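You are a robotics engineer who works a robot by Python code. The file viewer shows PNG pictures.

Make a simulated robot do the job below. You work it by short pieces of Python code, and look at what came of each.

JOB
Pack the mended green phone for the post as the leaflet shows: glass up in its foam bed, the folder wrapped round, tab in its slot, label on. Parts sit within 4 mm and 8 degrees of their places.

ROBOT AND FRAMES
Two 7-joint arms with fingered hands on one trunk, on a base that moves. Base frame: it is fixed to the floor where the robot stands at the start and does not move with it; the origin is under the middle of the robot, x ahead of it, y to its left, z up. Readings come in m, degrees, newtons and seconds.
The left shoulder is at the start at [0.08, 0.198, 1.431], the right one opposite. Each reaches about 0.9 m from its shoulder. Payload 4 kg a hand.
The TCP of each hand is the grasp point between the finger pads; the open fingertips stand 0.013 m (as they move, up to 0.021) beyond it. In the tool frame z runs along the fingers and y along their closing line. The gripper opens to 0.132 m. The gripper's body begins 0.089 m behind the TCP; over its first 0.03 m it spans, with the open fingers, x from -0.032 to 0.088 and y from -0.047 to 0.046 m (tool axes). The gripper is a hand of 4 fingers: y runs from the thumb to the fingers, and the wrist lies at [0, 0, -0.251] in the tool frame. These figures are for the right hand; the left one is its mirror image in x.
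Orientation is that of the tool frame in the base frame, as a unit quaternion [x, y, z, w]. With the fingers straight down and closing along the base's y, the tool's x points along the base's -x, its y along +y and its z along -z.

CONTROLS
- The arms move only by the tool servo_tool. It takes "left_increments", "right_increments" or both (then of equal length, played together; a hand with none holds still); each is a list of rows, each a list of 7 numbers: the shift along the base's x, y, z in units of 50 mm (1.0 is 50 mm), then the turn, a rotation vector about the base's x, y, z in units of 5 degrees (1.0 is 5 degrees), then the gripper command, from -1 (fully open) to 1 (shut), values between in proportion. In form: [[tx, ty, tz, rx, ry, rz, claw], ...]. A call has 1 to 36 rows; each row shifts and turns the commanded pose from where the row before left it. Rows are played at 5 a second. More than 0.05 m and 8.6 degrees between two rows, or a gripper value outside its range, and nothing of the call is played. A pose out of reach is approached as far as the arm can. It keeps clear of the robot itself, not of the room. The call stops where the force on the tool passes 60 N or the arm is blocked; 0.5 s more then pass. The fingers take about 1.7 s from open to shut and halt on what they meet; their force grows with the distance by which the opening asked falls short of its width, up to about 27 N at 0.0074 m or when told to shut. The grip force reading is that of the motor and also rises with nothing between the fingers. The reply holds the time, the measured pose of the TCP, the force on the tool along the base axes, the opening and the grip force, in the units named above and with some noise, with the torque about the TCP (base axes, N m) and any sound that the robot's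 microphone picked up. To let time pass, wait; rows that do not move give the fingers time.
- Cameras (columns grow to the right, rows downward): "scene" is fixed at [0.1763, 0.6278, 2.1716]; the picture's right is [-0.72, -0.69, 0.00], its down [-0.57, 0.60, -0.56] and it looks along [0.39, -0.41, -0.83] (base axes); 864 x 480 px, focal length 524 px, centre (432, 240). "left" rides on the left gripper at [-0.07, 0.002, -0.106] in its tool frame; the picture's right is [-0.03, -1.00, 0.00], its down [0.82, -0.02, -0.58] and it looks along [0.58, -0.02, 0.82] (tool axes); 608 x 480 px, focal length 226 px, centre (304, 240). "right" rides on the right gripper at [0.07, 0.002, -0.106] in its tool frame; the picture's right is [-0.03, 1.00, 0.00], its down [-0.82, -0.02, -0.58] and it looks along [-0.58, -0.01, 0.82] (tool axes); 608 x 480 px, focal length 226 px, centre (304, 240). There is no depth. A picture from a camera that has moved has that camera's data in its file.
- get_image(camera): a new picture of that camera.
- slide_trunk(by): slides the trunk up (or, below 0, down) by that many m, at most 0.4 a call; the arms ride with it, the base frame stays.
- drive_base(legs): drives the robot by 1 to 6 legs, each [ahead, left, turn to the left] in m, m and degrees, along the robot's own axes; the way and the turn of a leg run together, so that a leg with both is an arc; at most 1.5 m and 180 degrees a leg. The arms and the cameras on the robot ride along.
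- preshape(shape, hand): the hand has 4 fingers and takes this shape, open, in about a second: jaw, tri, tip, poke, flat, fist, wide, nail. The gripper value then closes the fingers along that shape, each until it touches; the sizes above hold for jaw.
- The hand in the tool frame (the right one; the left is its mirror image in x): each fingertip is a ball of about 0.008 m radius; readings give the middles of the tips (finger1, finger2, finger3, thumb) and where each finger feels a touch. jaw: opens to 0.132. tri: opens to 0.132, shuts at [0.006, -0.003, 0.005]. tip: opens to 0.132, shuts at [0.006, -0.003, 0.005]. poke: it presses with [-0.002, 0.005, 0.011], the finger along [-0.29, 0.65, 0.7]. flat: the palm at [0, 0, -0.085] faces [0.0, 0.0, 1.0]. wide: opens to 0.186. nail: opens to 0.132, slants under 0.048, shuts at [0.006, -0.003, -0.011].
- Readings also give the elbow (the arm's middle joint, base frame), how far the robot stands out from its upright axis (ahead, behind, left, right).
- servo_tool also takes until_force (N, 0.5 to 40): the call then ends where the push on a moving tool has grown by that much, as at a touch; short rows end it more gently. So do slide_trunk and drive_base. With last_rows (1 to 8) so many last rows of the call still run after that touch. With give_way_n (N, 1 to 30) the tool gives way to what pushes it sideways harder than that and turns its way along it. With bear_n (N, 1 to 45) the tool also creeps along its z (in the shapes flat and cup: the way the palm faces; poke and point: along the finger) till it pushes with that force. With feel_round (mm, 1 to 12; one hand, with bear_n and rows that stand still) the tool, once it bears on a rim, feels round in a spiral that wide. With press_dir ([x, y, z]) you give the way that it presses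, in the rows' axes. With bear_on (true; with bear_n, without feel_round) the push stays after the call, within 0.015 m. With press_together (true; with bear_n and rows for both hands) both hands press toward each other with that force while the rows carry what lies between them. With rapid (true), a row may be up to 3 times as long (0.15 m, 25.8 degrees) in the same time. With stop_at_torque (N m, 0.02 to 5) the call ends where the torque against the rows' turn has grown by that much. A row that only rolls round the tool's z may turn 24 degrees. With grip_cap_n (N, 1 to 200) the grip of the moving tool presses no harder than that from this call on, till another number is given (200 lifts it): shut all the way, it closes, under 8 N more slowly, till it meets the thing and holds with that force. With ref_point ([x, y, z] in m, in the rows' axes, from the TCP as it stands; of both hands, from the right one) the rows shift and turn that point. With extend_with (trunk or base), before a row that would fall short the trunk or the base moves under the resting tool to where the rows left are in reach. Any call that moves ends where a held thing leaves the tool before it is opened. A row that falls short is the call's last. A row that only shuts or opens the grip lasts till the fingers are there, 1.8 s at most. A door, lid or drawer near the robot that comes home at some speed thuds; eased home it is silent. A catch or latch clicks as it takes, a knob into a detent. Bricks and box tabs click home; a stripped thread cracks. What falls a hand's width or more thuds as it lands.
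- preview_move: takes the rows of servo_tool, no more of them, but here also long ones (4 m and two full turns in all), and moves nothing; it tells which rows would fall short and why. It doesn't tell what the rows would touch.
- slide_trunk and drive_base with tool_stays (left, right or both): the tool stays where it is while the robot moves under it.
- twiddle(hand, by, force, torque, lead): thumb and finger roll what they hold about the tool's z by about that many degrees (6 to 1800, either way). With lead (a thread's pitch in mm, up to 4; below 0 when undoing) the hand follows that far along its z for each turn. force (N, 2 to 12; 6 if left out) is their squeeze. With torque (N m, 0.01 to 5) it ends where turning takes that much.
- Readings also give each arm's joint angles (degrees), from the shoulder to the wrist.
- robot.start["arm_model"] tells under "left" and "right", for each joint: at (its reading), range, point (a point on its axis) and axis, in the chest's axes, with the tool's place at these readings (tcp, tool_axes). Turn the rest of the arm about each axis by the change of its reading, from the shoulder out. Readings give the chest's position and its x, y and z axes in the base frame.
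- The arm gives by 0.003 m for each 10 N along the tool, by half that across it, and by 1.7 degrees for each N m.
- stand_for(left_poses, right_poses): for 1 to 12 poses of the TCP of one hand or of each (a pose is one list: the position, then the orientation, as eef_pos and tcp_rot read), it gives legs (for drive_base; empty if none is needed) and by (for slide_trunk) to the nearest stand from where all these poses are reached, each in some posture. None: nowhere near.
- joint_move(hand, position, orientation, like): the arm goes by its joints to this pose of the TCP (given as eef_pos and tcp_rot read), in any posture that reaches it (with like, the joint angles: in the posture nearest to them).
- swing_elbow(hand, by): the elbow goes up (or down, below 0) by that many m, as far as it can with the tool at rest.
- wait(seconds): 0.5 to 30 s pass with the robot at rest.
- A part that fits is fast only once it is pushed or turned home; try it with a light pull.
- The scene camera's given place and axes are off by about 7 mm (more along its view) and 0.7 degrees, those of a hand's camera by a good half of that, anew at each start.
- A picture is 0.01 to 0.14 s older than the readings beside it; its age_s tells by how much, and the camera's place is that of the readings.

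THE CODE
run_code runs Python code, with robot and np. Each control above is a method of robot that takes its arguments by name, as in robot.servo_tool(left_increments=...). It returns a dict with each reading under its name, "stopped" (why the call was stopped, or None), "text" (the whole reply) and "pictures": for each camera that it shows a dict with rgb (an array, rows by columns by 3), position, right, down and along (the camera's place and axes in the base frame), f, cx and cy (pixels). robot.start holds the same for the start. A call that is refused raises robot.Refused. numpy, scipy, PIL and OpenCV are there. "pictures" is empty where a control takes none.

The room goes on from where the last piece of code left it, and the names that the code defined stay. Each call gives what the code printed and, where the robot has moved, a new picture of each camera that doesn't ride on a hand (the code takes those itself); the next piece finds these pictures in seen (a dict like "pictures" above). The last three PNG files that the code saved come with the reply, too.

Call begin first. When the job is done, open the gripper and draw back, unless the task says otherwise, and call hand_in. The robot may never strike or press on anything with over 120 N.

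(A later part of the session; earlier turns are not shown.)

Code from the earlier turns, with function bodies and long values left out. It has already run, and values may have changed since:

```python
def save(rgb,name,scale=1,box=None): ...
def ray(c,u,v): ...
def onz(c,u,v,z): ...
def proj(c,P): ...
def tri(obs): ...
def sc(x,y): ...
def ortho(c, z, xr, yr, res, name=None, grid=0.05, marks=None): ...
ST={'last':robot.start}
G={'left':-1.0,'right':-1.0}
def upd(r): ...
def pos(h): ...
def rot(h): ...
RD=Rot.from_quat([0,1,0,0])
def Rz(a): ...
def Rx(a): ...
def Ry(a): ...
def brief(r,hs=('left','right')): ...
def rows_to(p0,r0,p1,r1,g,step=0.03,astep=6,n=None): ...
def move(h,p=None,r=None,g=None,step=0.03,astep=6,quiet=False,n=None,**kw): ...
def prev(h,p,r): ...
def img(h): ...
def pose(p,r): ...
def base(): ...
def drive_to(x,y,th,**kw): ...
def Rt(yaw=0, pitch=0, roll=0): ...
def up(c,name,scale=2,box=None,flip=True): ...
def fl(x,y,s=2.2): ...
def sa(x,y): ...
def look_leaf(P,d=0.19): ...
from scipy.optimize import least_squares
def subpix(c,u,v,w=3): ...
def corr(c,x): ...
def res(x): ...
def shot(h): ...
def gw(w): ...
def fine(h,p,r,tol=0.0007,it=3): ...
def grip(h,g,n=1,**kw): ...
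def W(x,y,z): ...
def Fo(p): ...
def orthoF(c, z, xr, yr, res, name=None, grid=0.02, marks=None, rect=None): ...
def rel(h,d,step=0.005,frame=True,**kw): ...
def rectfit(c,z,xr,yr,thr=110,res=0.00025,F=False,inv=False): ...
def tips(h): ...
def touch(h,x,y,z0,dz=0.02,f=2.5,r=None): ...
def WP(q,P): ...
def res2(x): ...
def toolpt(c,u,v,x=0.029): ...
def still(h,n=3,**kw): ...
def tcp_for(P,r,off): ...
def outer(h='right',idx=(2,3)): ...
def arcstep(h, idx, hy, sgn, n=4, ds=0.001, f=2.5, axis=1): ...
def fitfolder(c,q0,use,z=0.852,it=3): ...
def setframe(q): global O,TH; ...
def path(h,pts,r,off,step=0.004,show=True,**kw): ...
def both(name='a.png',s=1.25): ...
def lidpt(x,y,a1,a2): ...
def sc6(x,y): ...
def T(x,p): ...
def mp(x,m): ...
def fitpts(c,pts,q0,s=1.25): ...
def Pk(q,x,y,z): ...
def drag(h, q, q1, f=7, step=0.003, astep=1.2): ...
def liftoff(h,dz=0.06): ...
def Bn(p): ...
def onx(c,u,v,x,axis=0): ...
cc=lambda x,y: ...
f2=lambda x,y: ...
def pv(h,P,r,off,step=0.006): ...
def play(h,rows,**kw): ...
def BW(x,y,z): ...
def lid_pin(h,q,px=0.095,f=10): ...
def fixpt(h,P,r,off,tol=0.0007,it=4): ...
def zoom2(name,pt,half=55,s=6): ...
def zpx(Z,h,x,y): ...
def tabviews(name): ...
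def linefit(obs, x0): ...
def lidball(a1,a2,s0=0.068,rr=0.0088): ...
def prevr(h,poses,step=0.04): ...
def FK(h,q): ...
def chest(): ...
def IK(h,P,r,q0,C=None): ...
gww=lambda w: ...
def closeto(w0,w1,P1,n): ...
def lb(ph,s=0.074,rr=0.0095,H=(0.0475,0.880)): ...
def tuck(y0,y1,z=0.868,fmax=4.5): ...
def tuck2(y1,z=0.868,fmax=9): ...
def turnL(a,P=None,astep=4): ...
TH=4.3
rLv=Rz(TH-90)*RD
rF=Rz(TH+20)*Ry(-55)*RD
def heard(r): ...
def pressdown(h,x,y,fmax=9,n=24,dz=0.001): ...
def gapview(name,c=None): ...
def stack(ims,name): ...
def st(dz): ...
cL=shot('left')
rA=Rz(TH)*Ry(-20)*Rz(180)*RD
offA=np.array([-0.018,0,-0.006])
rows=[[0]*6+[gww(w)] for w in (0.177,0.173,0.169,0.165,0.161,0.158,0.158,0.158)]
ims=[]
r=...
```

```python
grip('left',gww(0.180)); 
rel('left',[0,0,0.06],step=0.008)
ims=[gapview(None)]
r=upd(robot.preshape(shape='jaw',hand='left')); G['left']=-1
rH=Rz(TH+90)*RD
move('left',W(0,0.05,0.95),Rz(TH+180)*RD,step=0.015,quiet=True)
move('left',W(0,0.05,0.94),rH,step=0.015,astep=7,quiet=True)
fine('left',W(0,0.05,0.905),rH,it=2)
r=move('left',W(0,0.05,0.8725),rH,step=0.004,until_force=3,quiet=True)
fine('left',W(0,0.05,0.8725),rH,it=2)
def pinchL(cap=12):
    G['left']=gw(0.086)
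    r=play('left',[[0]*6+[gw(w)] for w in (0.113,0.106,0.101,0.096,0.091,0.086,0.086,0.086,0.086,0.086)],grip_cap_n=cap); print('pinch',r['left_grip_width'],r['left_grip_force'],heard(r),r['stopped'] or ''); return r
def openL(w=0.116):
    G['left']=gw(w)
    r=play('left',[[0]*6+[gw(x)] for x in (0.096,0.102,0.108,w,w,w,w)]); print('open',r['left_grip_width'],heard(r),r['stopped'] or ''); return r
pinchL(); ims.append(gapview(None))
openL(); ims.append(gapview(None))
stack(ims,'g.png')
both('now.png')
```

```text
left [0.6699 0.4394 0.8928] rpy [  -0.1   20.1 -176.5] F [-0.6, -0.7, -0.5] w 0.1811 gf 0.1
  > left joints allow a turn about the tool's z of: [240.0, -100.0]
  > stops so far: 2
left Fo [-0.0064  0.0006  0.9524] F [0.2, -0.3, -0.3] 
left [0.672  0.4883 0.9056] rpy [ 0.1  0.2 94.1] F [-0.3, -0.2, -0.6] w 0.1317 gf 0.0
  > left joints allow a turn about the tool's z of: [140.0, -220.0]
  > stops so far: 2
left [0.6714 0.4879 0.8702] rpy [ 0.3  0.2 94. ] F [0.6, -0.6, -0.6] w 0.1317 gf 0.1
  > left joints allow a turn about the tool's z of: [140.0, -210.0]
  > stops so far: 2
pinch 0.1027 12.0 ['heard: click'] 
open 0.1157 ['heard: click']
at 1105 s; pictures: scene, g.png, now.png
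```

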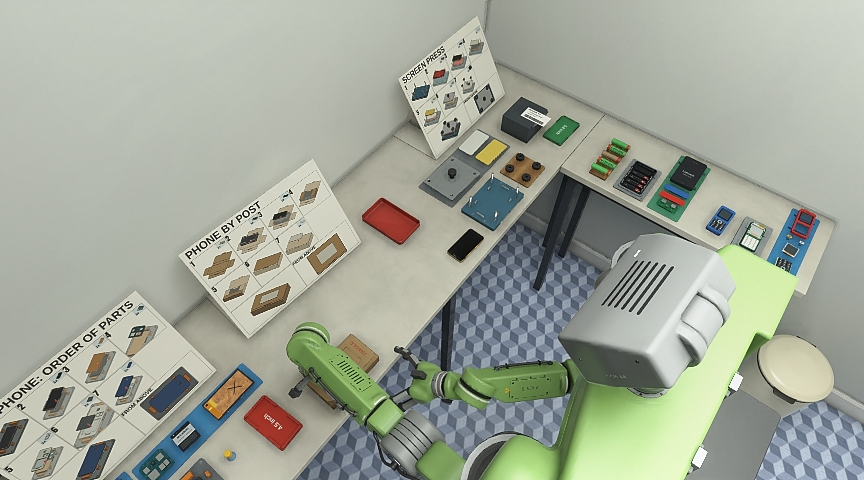

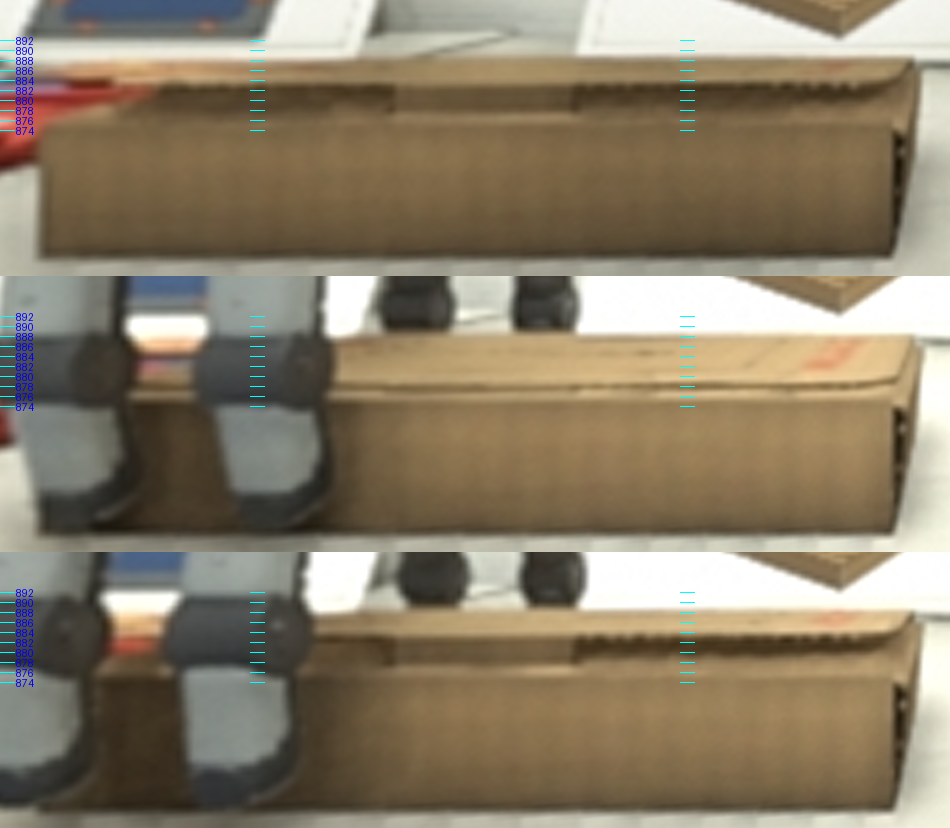

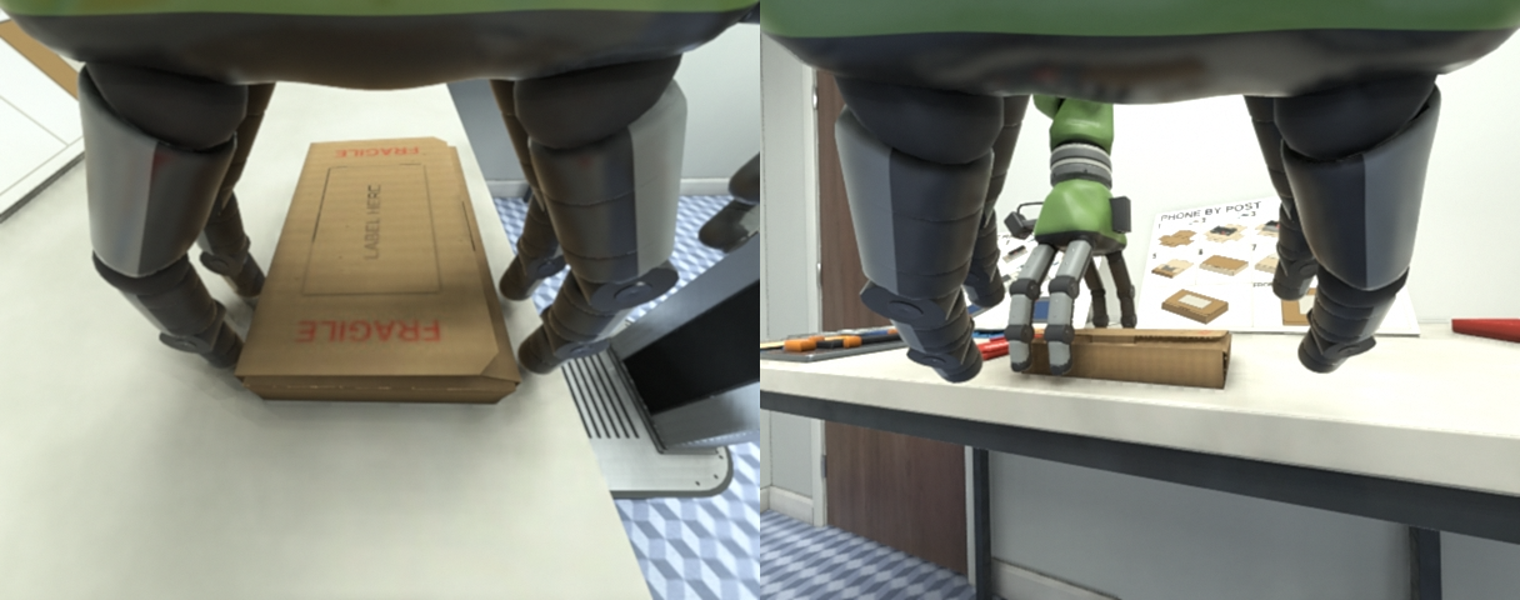

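```python
pinchL(10); ims=[gapview(None)]
for i in range(5):
    r=upd(robot.wait(seconds=30)); print(heard(r),r['left_grip_width'],r['left_grip_force'])
ims.append(gapview(None))
openL(); r=upd(robot.wait(seconds=3)); print(heard(r)); ims.append(gapview(None))
stack(ims,'g.png')
```

```text
pinch 0.0988 10.0 ['heard: click'] 
[] 0.0983 10.5
[] 0.0983 10.2
[] 0.0976 10.0
[] 0.0967 10.2
['heard: click'] 0.0968 9.5
open 0.1167 ['heard: click'] 
[]
at 1262 s; pictures: scene, g.png
```

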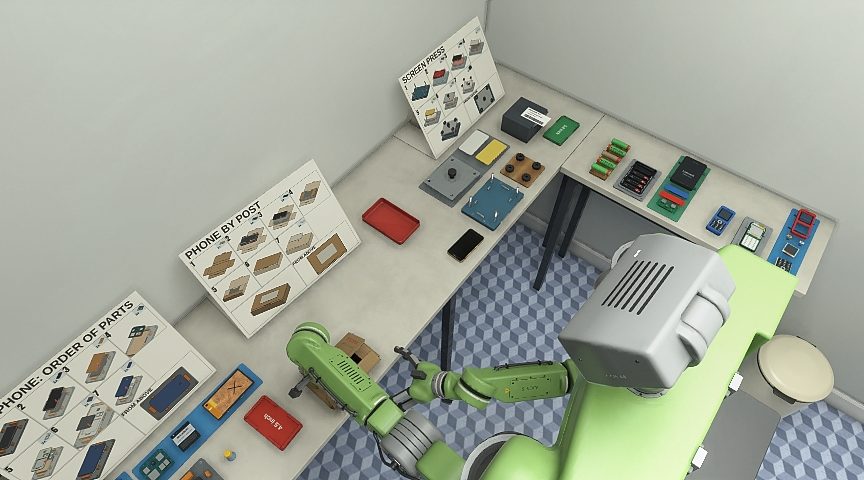

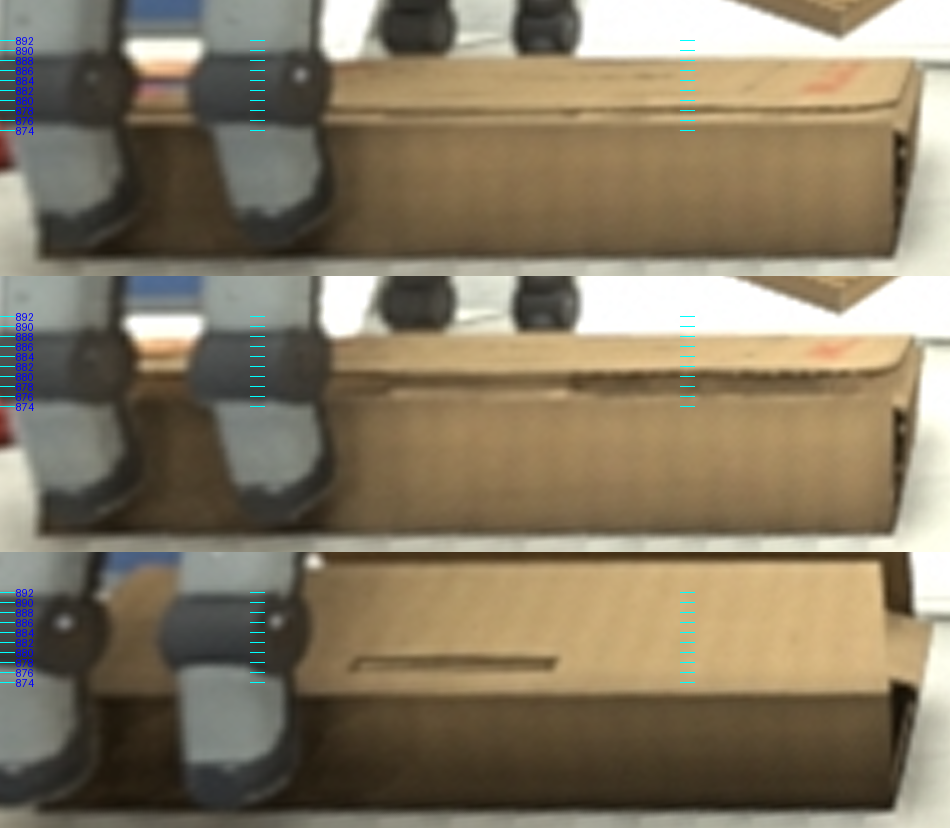

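```python
grip('left',-1)
r=move('left',W(0.0,0.05,0.99),rH,step=0.006,until_force=3)
rB=Rz(TH+180)*RD
move('left',W(-0.02,0.0,1.0),rB,step=0.015,astep=7,quiet=True)
move('right',W(-0.135,-0.13,0.91),rF,step=0.015,quiet=True)
cL=shot('left');cR=shot('right'); up(cL,'l.png',2); up(cR,'r.png',2)
```

```text
left [0.6716 0.488  0.8705] rpy [ 0.1  0.2 94. ] F [-0.4, 0.6, 0.5] w 0.1317 gf 0.1
  > left joints allow a turn about the tool's z of: [140.0, -210.0]
  > stops so far: 2
left [0.6717 0.4886 0.9892] rpy [ 0.2 -0.3 93.9] F [-1.1, 0.8, 0.3] w 0.1317 gf 0.2
  > left joints allow a turn about the tool's z of: [130.0, -240.0]
  > stops so far: 2
at 1273 s; pictures: scene, l.png, r.png
```

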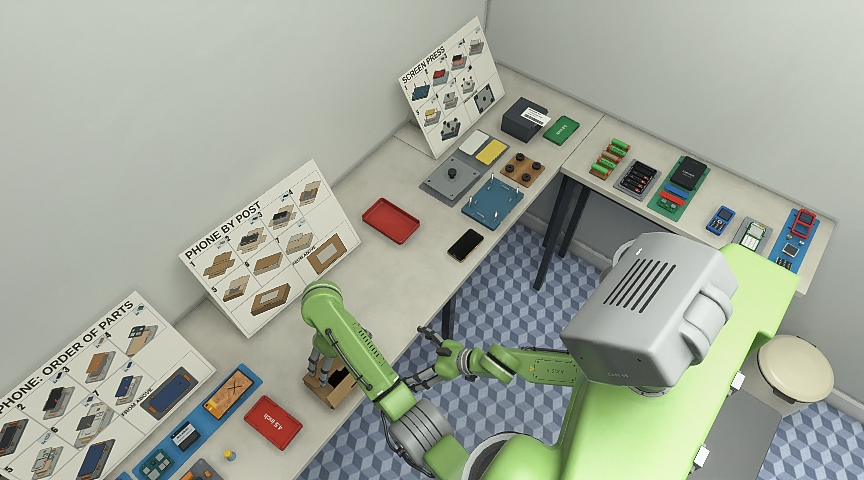

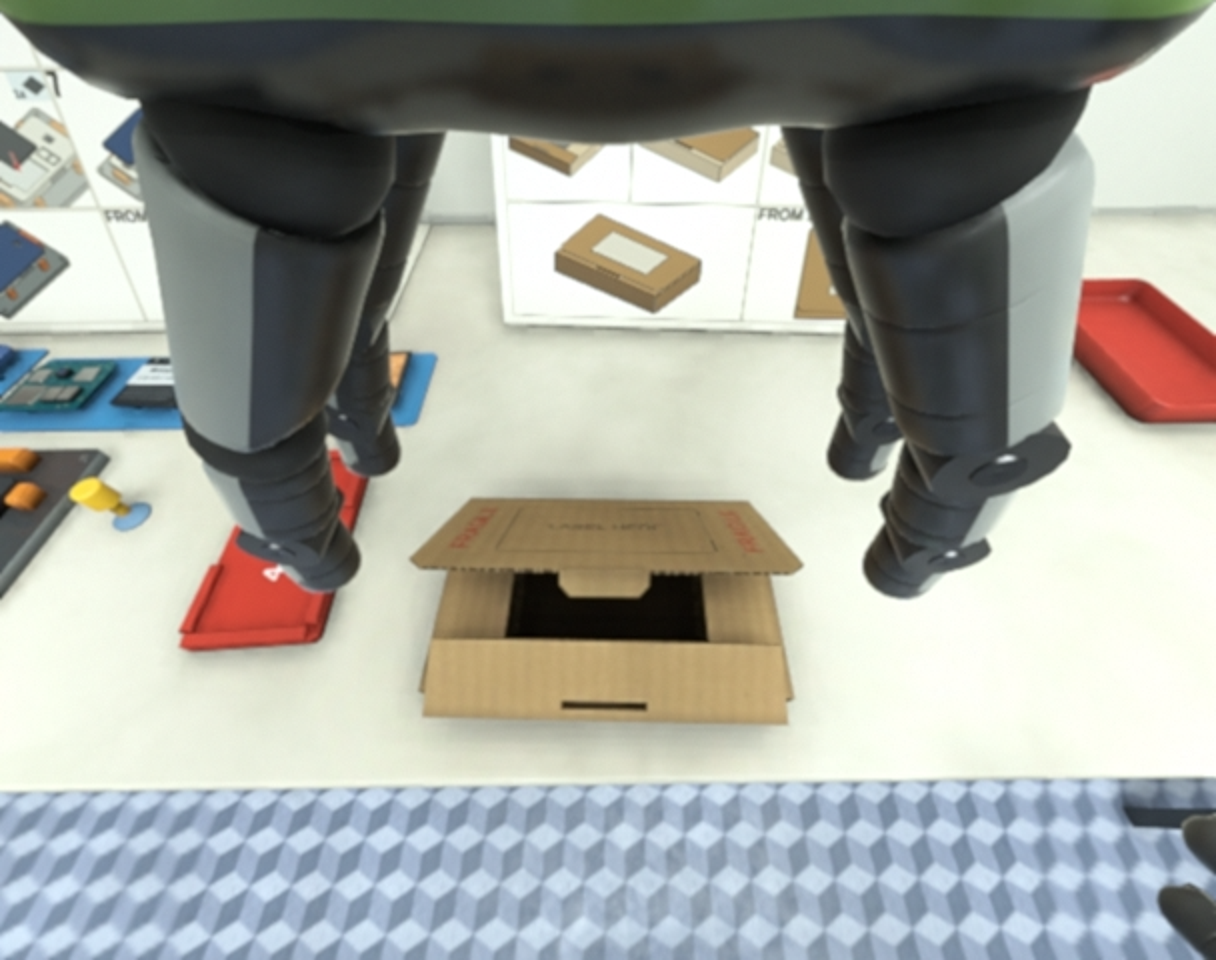

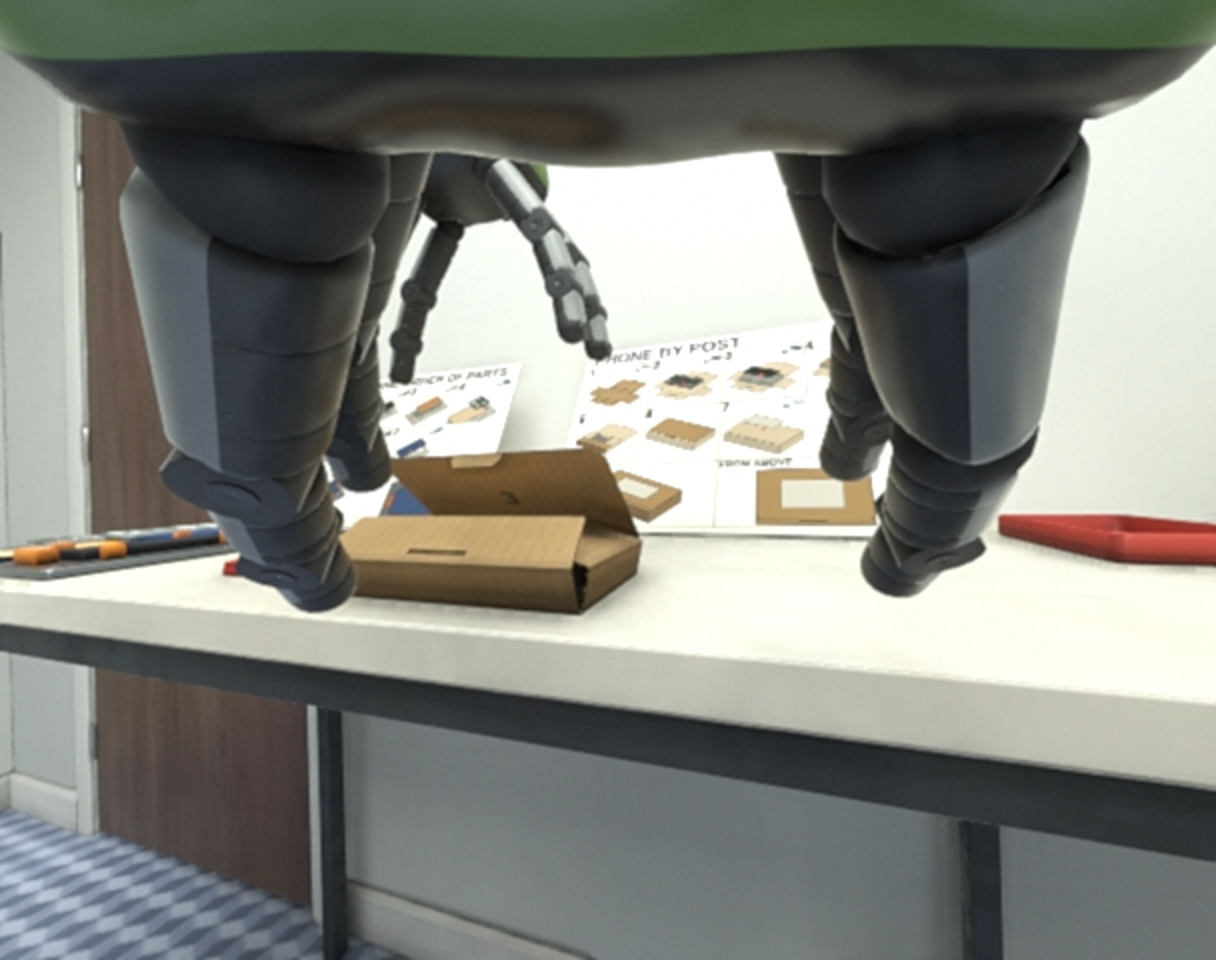

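```python
def model(q):
    x,y,yaw,af,pf,a1,ph,tb=q
    u=lambda a:np.array([np.cos(np.radians(a)),0,np.sin(np.radians(a))])
    m=lambda v:v*np.array([-1,1,1])
    Bf=np.array([-0.0492,0,0.8515]); Tf=Bf+0.026*m(u(af)); Ef=Tf+0.035*m(u(pf))
    Bb=np.array([0.0492,0,0.8515]); Tb=Bb+0.028*u(a1); Cb=Tb+0.0845*u(ph); Eb=Tb+0.0925*u(ph); Tt=Eb+0.012*u(ph+tb)
    D={}
    for n,P,w in(('Bf',Bf,0.0835),('Tf',Tf,0.083),('Ef',Ef,0.0792),('Bb',Bb,0.0835),('Tb',Tb,0.083),('Cb',Cb,0.083),('Eb',Eb,0.0755),('Tt',Tt,0.014)):
        for s,k in((1,'L'),(-1,'R')): D[n+k]=WP([x,y,yaw],P+[0,s*w,0])
    return D
def fitm(obs,q0,wt=None):
    wt=np.array([20,20,0.02,0.002,0.002,0.002,0.002,0.002]) if wt is None else wt
    def f(q):
        D=model(q); return np.concatenate([proj(c,D[n])-np.array(f2(*p)) for c,d in obs for n,p in d.items()]+[(np.array(q)-q0)*wt])
    r=least_squares(f,q0,x_scale=[0.001,0.001,1,1,1,1,1,1]); q=r.x
    print('pose',q[:3].round(4),'front wall %.0f upper %.0f | back wall %.0f upper %.0f lid %.0f | tab %.0f'%(q[3],q[4]-q[3],q[5],q[6]-q[5],q[6],q[7]),'res',np.abs(r.fun).max().round(1)); return q
q=fitm([(cL,dict(TfL=(423,716),TfR=(787,724),EfL=(430,639),EfR=(783,644),TbL=(473,498),TbR=(749,501),CbL=(411,559),CbR=(802,566),EbL=(421,568),EbR=(791,574),TtL=(570,597),TtR=(639,598))),
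        (cR,dict(BfR=(580,613),TfR=(574,564),EfR=(585,516),EfL=(361,517),TbR=(640,537),CbR=(602,452),EbR=(585,448),TtL=(452,467),TtR=(492,466)))],[0,0,0,68,140,68,135,90])
print({k:Fo(v) for k,v in model(q).items() if k[-1]=='L'})
```

```text
pose [-0.0025  0.0005 -0.0888] front wall 74 upper 69 | back wall 65 upper 75 lid 140 | tab 89 res 2.4
{'BfL': array([-0.0516,  0.084 ,  0.8515]), 'TfL': array([-0.0587,  0.0835,  0.8765]), 'EfL': array([-0.0306,  0.0797,  0.8975]), 'BbL': array([0.0468, 0.0839, 0.8515]), 'TbL': array([0.0585, 0.0834, 0.8769]), 'CbL': array([-0.0067,  0.0835,  0.9307]), 'EbL': array([-0.0129,  0.076 ,  0.9358]), 'TtL': array([-0.0208,  0.0145,  0.9267])}
at 1273 s; pictures: none, as the robot has not moved
```

```python
setframe([-0.0025,0.0005,-0.1])
rB=Rz(TH+180)*RD
offB=np.array([0.018,0,0.005])
path('left',[(-0.052,0,0.99),(-0.051,0,0.905)],rB,offB,step=0.012)
fixpt('left',(-0.0495,0,0.898),rB,offB,it=3)
print(tips('left'))
r=path('left',[(-0.0495,0,0.892),(-0.0505,0,0.8815)],rB,offB,step=0.001,until_force=10)
print(tips('left'),r.get('left_touch'))
cL=shot('left');cR=shot('right'); up(cL,'l.png',2); up(cR,'r.png',4,box=(260,140,480,280))
```

```text
frame [0.6731 0.4386 0.    ] 3.8
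left pt [-0.0513  0.0004  0.9038] F [ 0.5 -0.7 -0.7] [] 
  > stops so far: 2
left fix [-0.0507  0.001   0.899 ] [0.3, 0.4, 0.1]
[[-0.0869 -0.0724  0.8986]
 [-0.0513 -0.0724  0.8987]
 [-0.0513  0.0746  0.8985]
 [-0.0881  0.0749  0.8993]]
left pt [-0.0475  0.0002  0.8832] F [-0.4  0.4  3.8] [False, True, True, False] 
  > stops so far: 2
[[-0.0838 -0.0732  0.8829]
 [-0.047  -0.0757  0.8838]
 [-0.0467  0.0742  0.8831]
 [-0.0848  0.0741  0.8829]] [None, [0.0178, 0.0744, 0.0117], [0.02, -0.0774, 0.0107], None]
at 1282 s; pictures: scene, l.png, r.png
```

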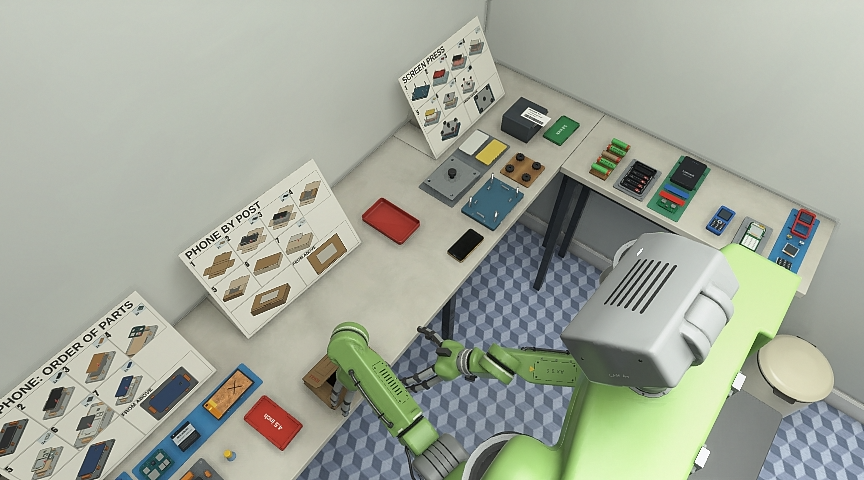

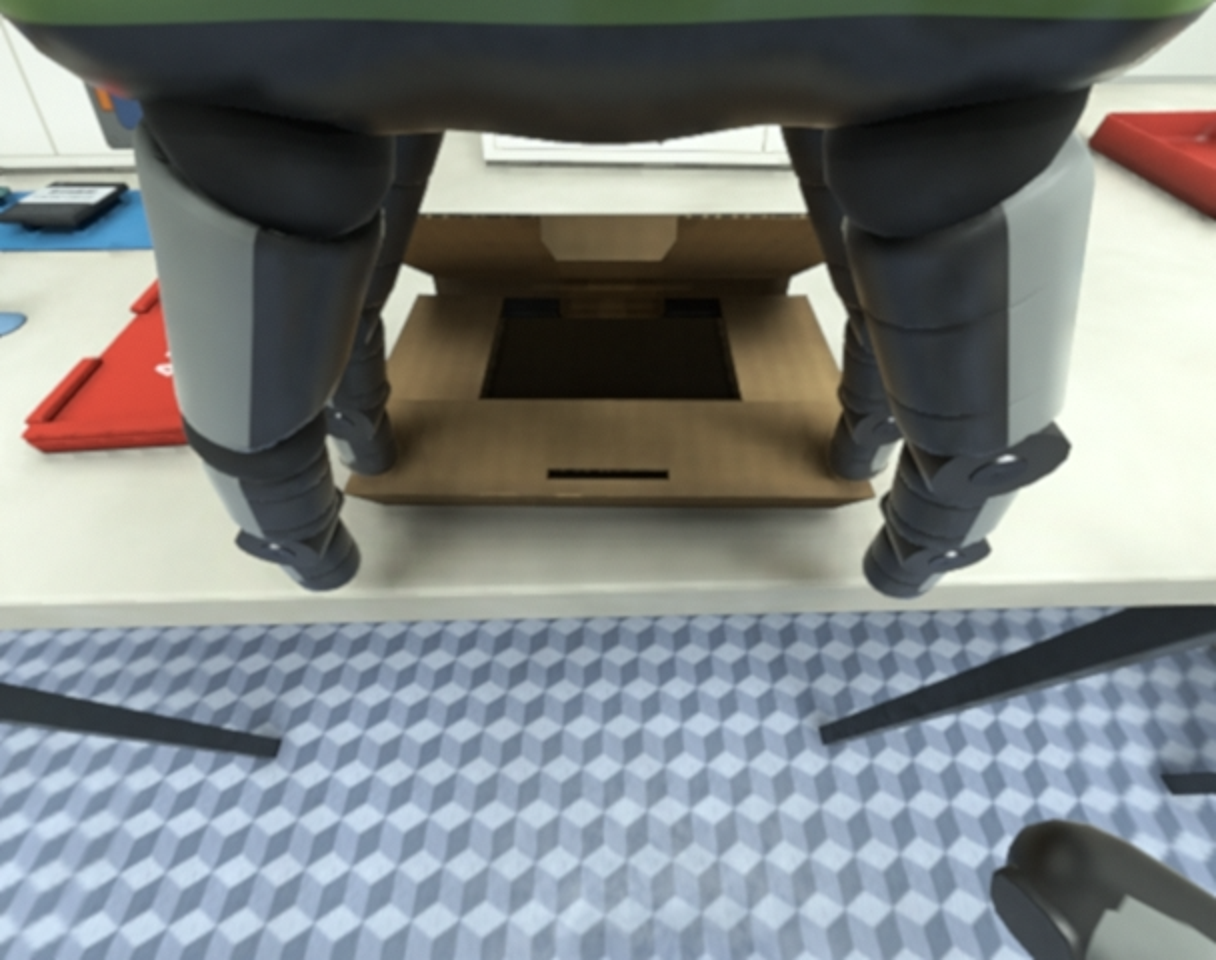

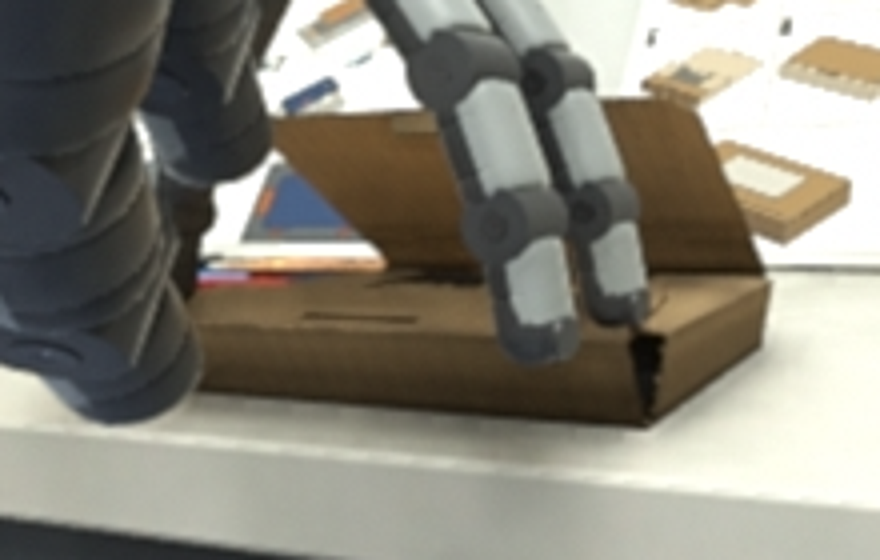

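```python
g4=lambda x,y,box=(260,140,480,280),s=4:((608-(box[2]-x/s))*2,(480-(box[3]-y/s))*2)
q=fitm([(cL,dict(TfL=(346,491),TfR=(875,495),BfL=(385,505),BfR=(833,508),TtL=(556,261),TtR=(662,261))),(cR,dict(BfR=g4(648,427),TfR=g4(630,336),TbR=g4(765,276),CbR=g4(693,108),EbR=g4(664,99)))],[0,0,0,70,178,65,140,89])
r=path('left',[(-0.0515,0,0.8815)],rB,offB,step=0.001,until_force=8)
r=still('left',6,bear_n=8); print(tips('left')[1:3],r['left_force'])
r=upd(robot.wait(seconds=8))
cL=shot('left');cR=shot('right'); up(cL,'l.png',2); up(cR,'r.png',4,box=(260,140,480,280))
```

```text
pose [0.002  0.0013 0.0439] front wall 67 upper 111 | back wall 67 upper 75 lid 141 | tab 65 res 2.3
left pt [-0.0536 -0.0014  0.8816] F [1.2 0.  7.4] [False, True, True, False] 
  > stops so far: 2
[[-0.0533 -0.0755  0.8805]
 [-0.0535  0.0723  0.8813]] [-1.2, 0.9, 6.5]
at 1293 s; pictures: scene, l.png, r.png
```

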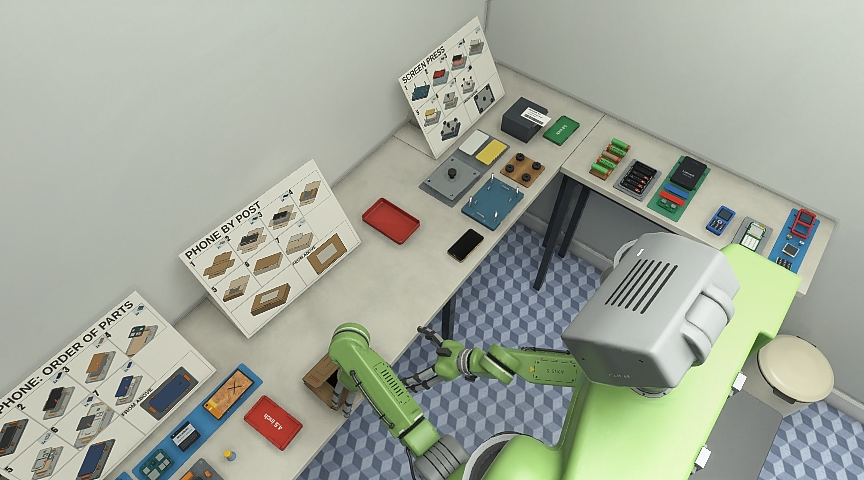

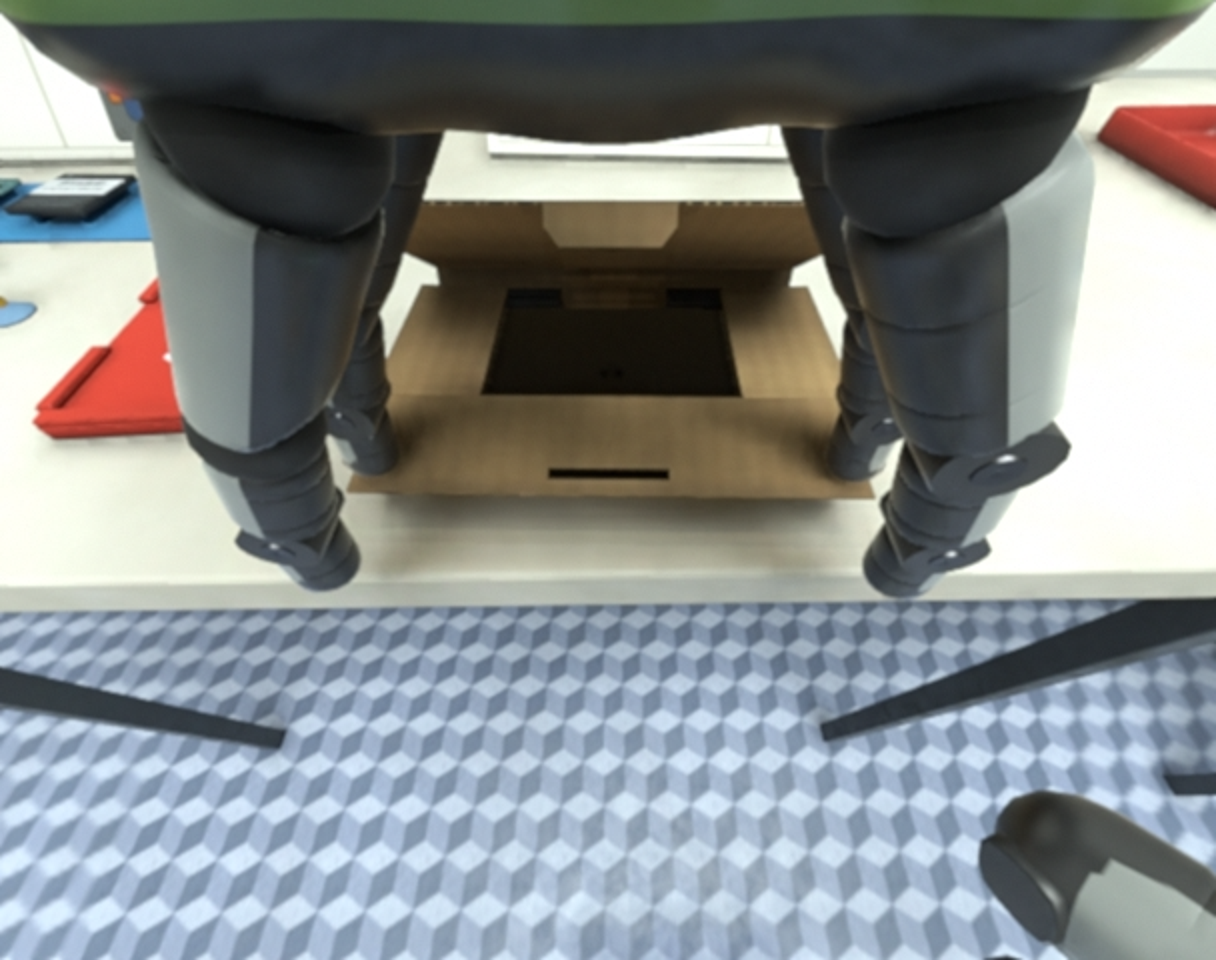

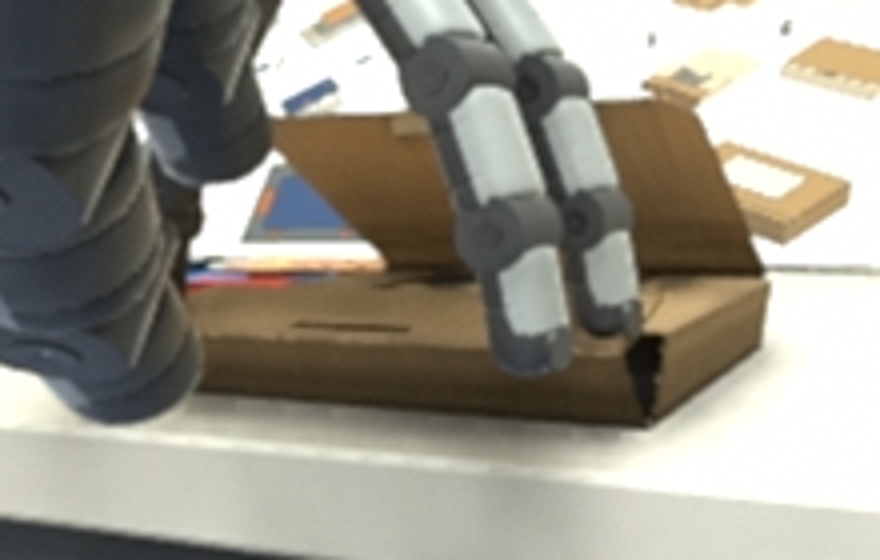

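```python
path('left',[(-0.052,0,0.886),(-0.051,0,0.90)],rB,offB,step=0.0015)
path('left',[(-0.052,0,0.985)],rB,offB,step=0.015)
move('left',W(-0.02,0.0,1.0),rB,step=0.015,quiet=True)
cL=shot('left');cR=shot('right'); up(cL,'l.png',4,box=(180,90,430,260)); up(cR,'r.png',4,box=(260,140,480,280))
rC=Rz(TH)*Ry(17)*Rz(180)*RD
prevr('left',[(W(0.04,0,0.97),rC),(W(0.04,0,0.92),rC),(W(0.055,0,0.89),rC)])
```

```text
left pt [-0.0514  0.0015  0.8956] F [-0.8 -0.1  0.1] [] 
  > stops so far: 2
left pt [-0.0537  0.001   0.9853] F [ 0.5  0.1 -0.1] [] 
  > stops so far: 2
6 left hand would fall short: row 6 (row 6: the arm is stretched; short by 0.023 m and 0.0 degrees; the last pose is in reach with the trunk moved by -0.05 m; with extend_with the robot looks for a place from which the rows are in reach)
at 1299 s; pictures: scene, l.png, r.png
```

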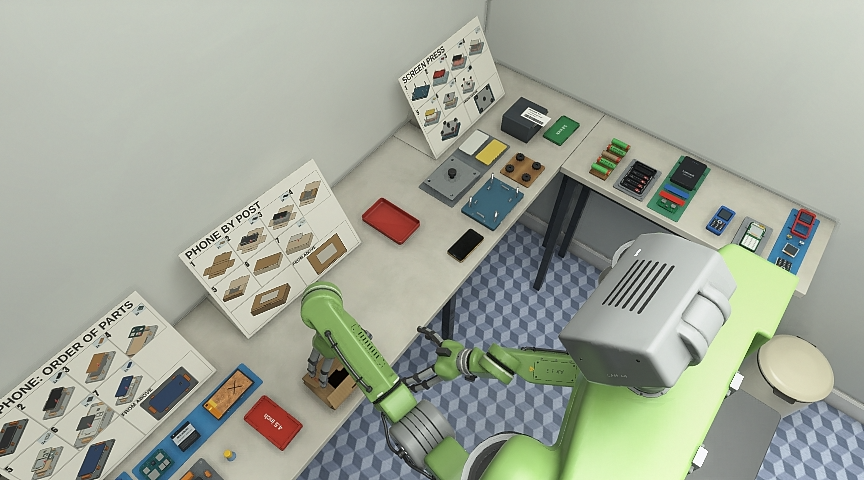

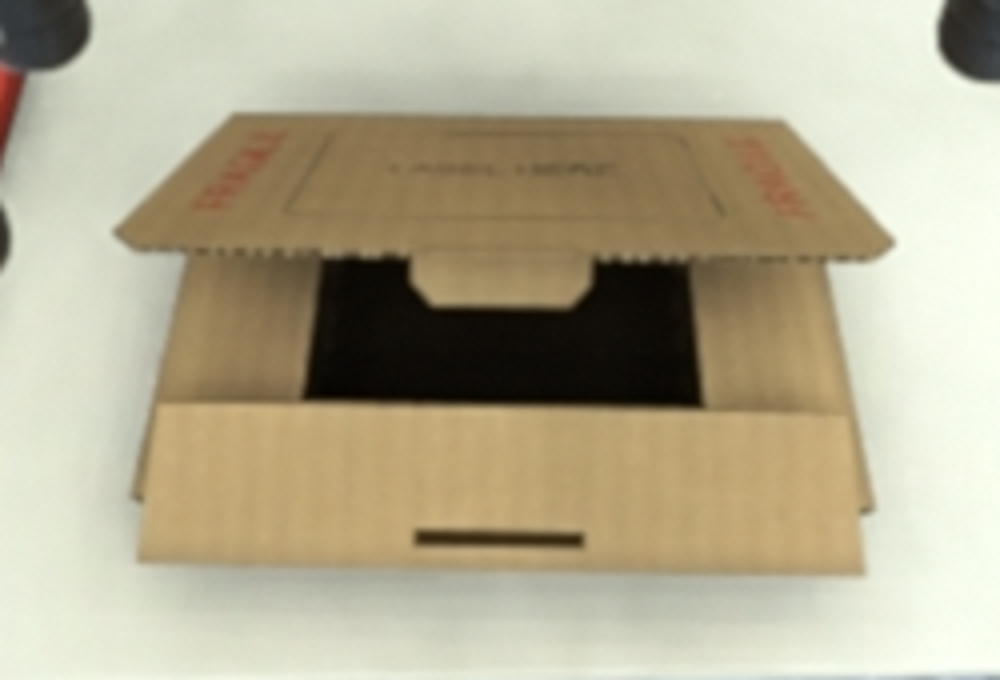

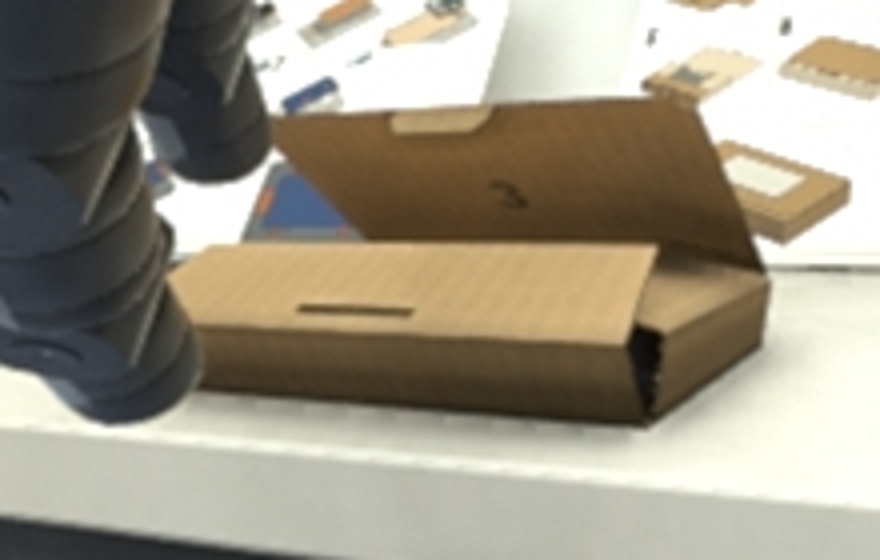

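```python
gl=lambda x,y:g4(x,y,(180,90,430,260))
q=fitm([(cL,dict(TfL=gl(137,561),TfR=gl(866,575),EfL=gl(158,403),EfR=gl(843,414),TbL=gl(236,113),TbR=gl(781,121),CbL=gl(113,233),CbR=gl(895,243),EbL=gl(133,247),EbR=gl(873,259),TtL=gl(432,308),TtR=gl(570,310))),
        (cR,dict(BfR=g4(648,427),TfR=g4(627,346),EfR=g4(659,244),EfL=g4(210,245),TbR=g4(765,276),CbR=g4(693,108),EbR=g4(664,99),TtL=g4(395,134),TtR=g4(473,133)))],[0,0,0,68,150,66,140,89])
print({k:Fo(v) for k,v in model(q).items() if k[-1]=='L'})
r=upd(robot.drive_base(legs=[[0.07,0.0,0]],tool_stays='both')); brief(r); print(r['robot x, y, heading'],r['stands out'])
prevr('left',[(W(0.04,0,0.97),rC),(W(0.04,0,0.92),rC),(W(0.06,0,0.885),rC)])
```

```text
pose [ 0.0024  0.001  -0.1597] front wall 65 upper 84 | back wall 66 upper 74 lid 141 | tab 89 res 2.3
{'BfL': array([-0.0466,  0.0846,  0.8515]), 'TfL': array([-0.0578,  0.0842,  0.875 ]), 'EfL': array([-0.0278,  0.0803,  0.8931]), 'BbL': array([0.0518, 0.0844, 0.8515]), 'TbL': array([0.0631, 0.0838, 0.8771]), 'CbL': array([-0.0023,  0.084 ,  0.9306]), 'EbL': array([-0.0085,  0.0765,  0.9357]), 'TtL': array([-0.0164,  0.0151,  0.9265])}
left [0.656  0.4378 1.0027] rpy [   0.2    0.2 -176.2] F [-0.1, -0.5, 0.3] w 0.1317 gf 0.0
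right [0.5479 0.2995 0.9104] rpy [  0.3 -54.7  24. ] F [-0.9, -0.1, -0.1] w 0.1318 gf 0.0
  > stops so far: 2
[0.1853, 0.2814, 4.8] [0.542, 0.275, 0.277, 0.397]
7 every row is in reach
at 1302 s; pictures: scene
```

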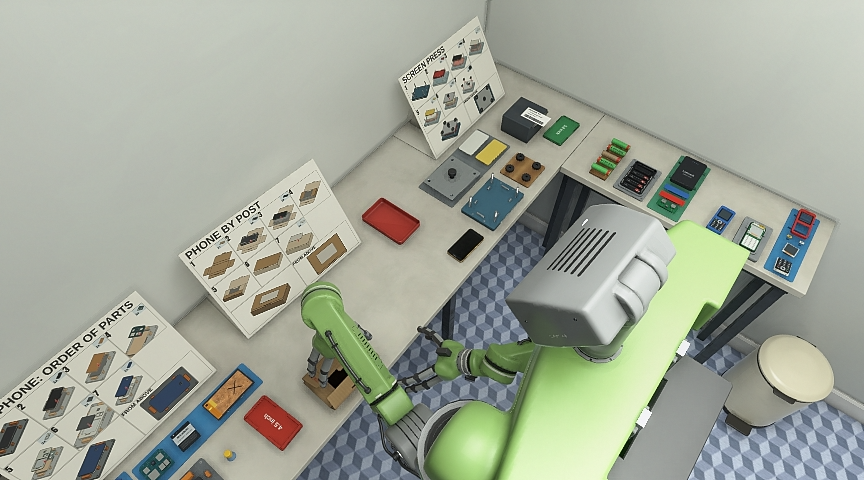

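```python
setframe([0.0024,0.001,-0.15])
rC=Rz(TH)*Ry(17)*Rz(180)*RD
path('left',[(0.063,0,0.975),(0.063,0,0.915)],rC,offB,step=0.01)
fixpt('left',(0.0625,0,0.907),rC,offB,it=3)
print(tips('left'))
r=path('left',[(0.062,0,0.9025),(0.0575,0,0.896),(0.0535,0,0.888)],rC,offB,step=0.0012,until_force=8)
print(tips('left'),r.get('left_touch'))
cL=shot('left');cR=shot('right'); up(cL,'l.png',2); up(cR,'r.png',4,box=(260,140,480,280))
```

```text
frame [0.6755 0.4397 0.    ] 3.65
left pt [0.0633 0.0002 0.9134] F [-0.7  0.2  0.1] [] 
  > stops so far: 2
left fix [0.0623 0.0004 0.9084] [-0.1, -0.1, 0.2]
[[ 0.0282 -0.0733  0.9188]
 [ 0.0624 -0.0739  0.9076]
 [ 0.0624  0.0744  0.9083]
 [ 0.026   0.074   0.9197]]
left pt [0.0536 0.0013 0.8884] F [1.  1.1 1.3] [False, True, True, False] 
  > stops so far: 2
[[ 0.0186 -0.0719  0.8993]
 [ 0.0529 -0.073   0.8882]
 [ 0.0545  0.0753  0.8878]
 [ 0.0181  0.0754  0.8991]] [None, [0.0186, 0.0736, 0.0122], [0.0174, -0.0736, 0.0127], None]
at 1311 s; pictures: scene, l.png, r.png
```

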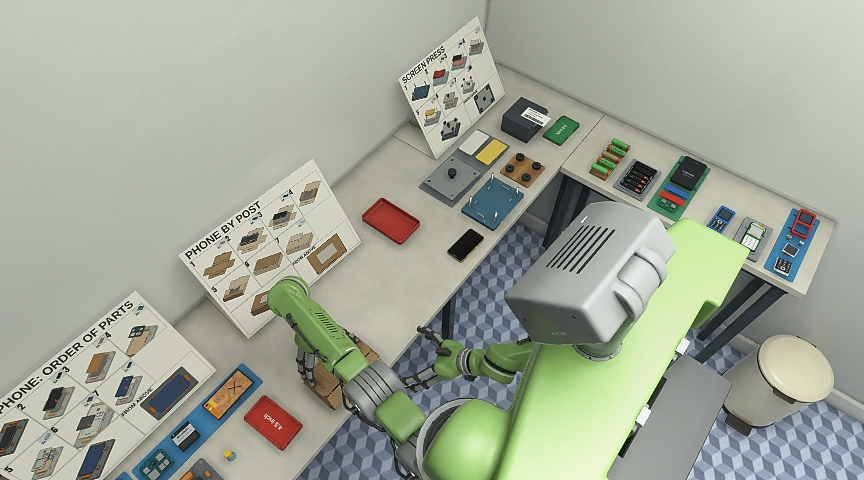

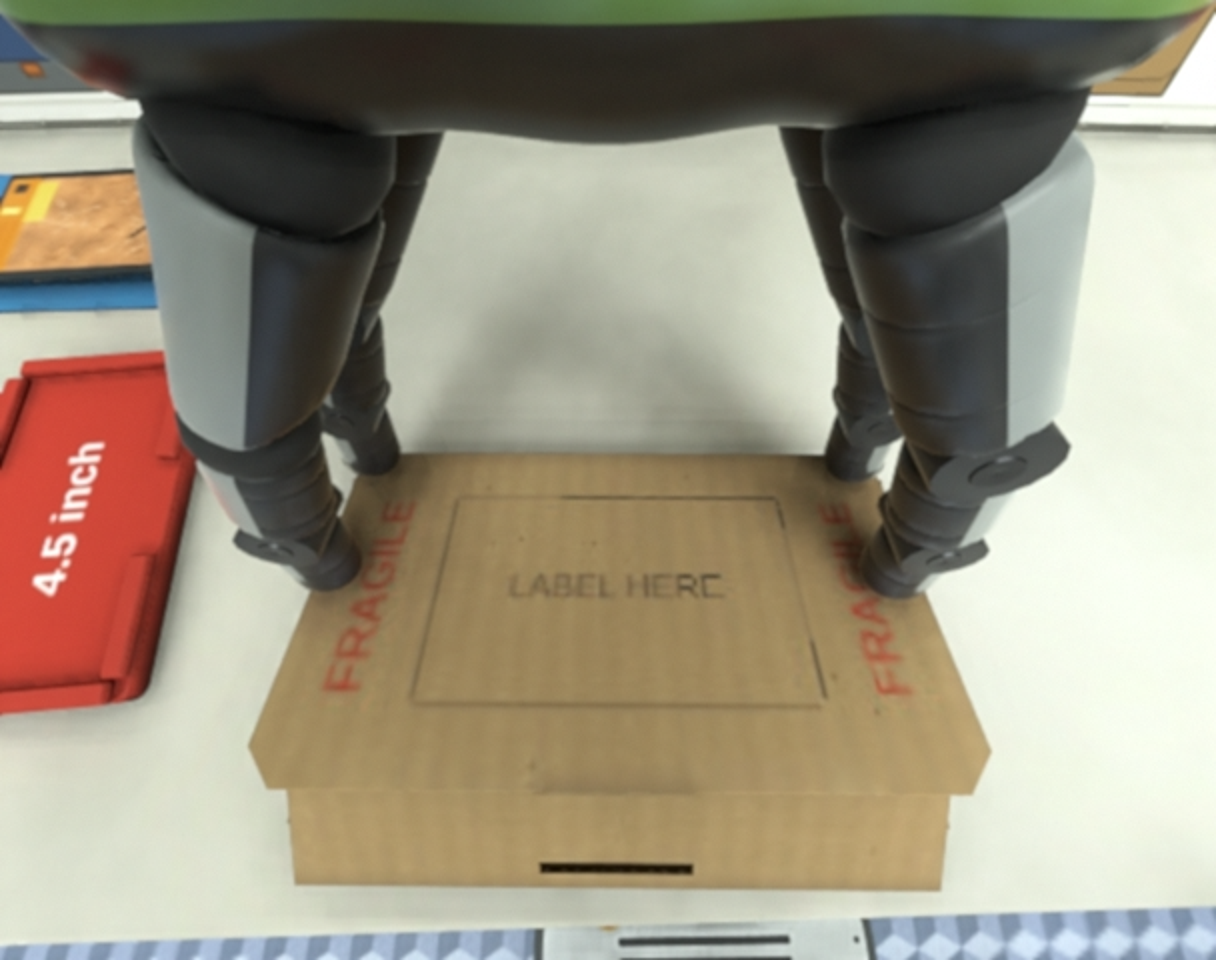

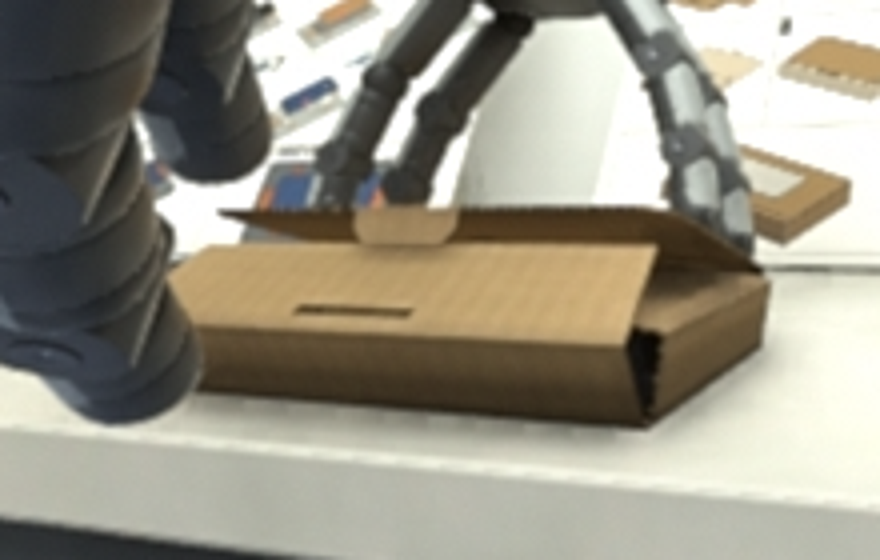

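```python
q=fitm([(cL,dict(TfL=(294,884),TfR=(941,889),CbL=(248,746),CbR=(990,751),EbL=(267,788),EbR=(973,794))),
        (cR,dict(BfR=g4(648,427),TfR=g4(627,346),EfR=g4(659,244),EfL=g4(210,245),TbR=g4(765,272),EbL=g4(219,212),EbR=g4(672,210),TtL=g4(365,245),TtR=g4(440,245)))],[0,0,0,65,149,70,163,89])
print({k:Fo(v) for k,v in model(q).items() if k[-1]=='L'})
print(Fo(onz(cL,*f2(600,454.5),0.8785)))
```

```text
pose [-0.0014  0.0009  0.1141] front wall 68 upper 81 | back wall 70 upper 92 lid 162 | tab 98 res 8.1
{'BfL': array([-0.0508,  0.0843,  0.8515]), 'TfL': array([-0.0606,  0.0837,  0.8756]), 'EfL': array([-0.0305,  0.08  ,  0.8935]), 'BbL': array([0.0476, 0.0845, 0.8515]), 'TbL': array([0.0574, 0.084 , 0.8777]), 'CbL': array([-0.023 ,  0.0838,  0.9037]), 'EbL': array([-0.0306,  0.0763,  0.9062]), 'TtL': array([-0.0325,  0.0148,  0.8944])}
[0.0578 0.0068 0.8785]
at 1311 s; pictures: none, as the robot has not moved
```

```python
r=path('left',[(0.058,0.001,0.8855),(0.0625,0.001,0.8812)],rC,offB,step=0.0008,until_force=9)
print(tips('left'),r.get('left_touch'))
cL=shot('left');cR=shot('right'); up(cL,'l.png',2); up(cR,'r.png',4,box=(260,140,480,280))
```

```text
left pt [0.0641 0.0017 0.8837] F [ 0.4 -0.7  5. ] [True, True, True, False] 
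  > stops so far: 2
[[ 0.0298 -0.072   0.8937]
 [ 0.0646 -0.072   0.883 ]
 [ 0.0644  0.0757  0.8837]
 [ 0.0296  0.0756  0.8942]] [[-0.0177, 0.0746, 0.0123], [0.019, 0.0737, 0.0107], [0.0182, -0.0741, 0.012], None]
at 1314 s; pictures: scene, l.png, r.png
```

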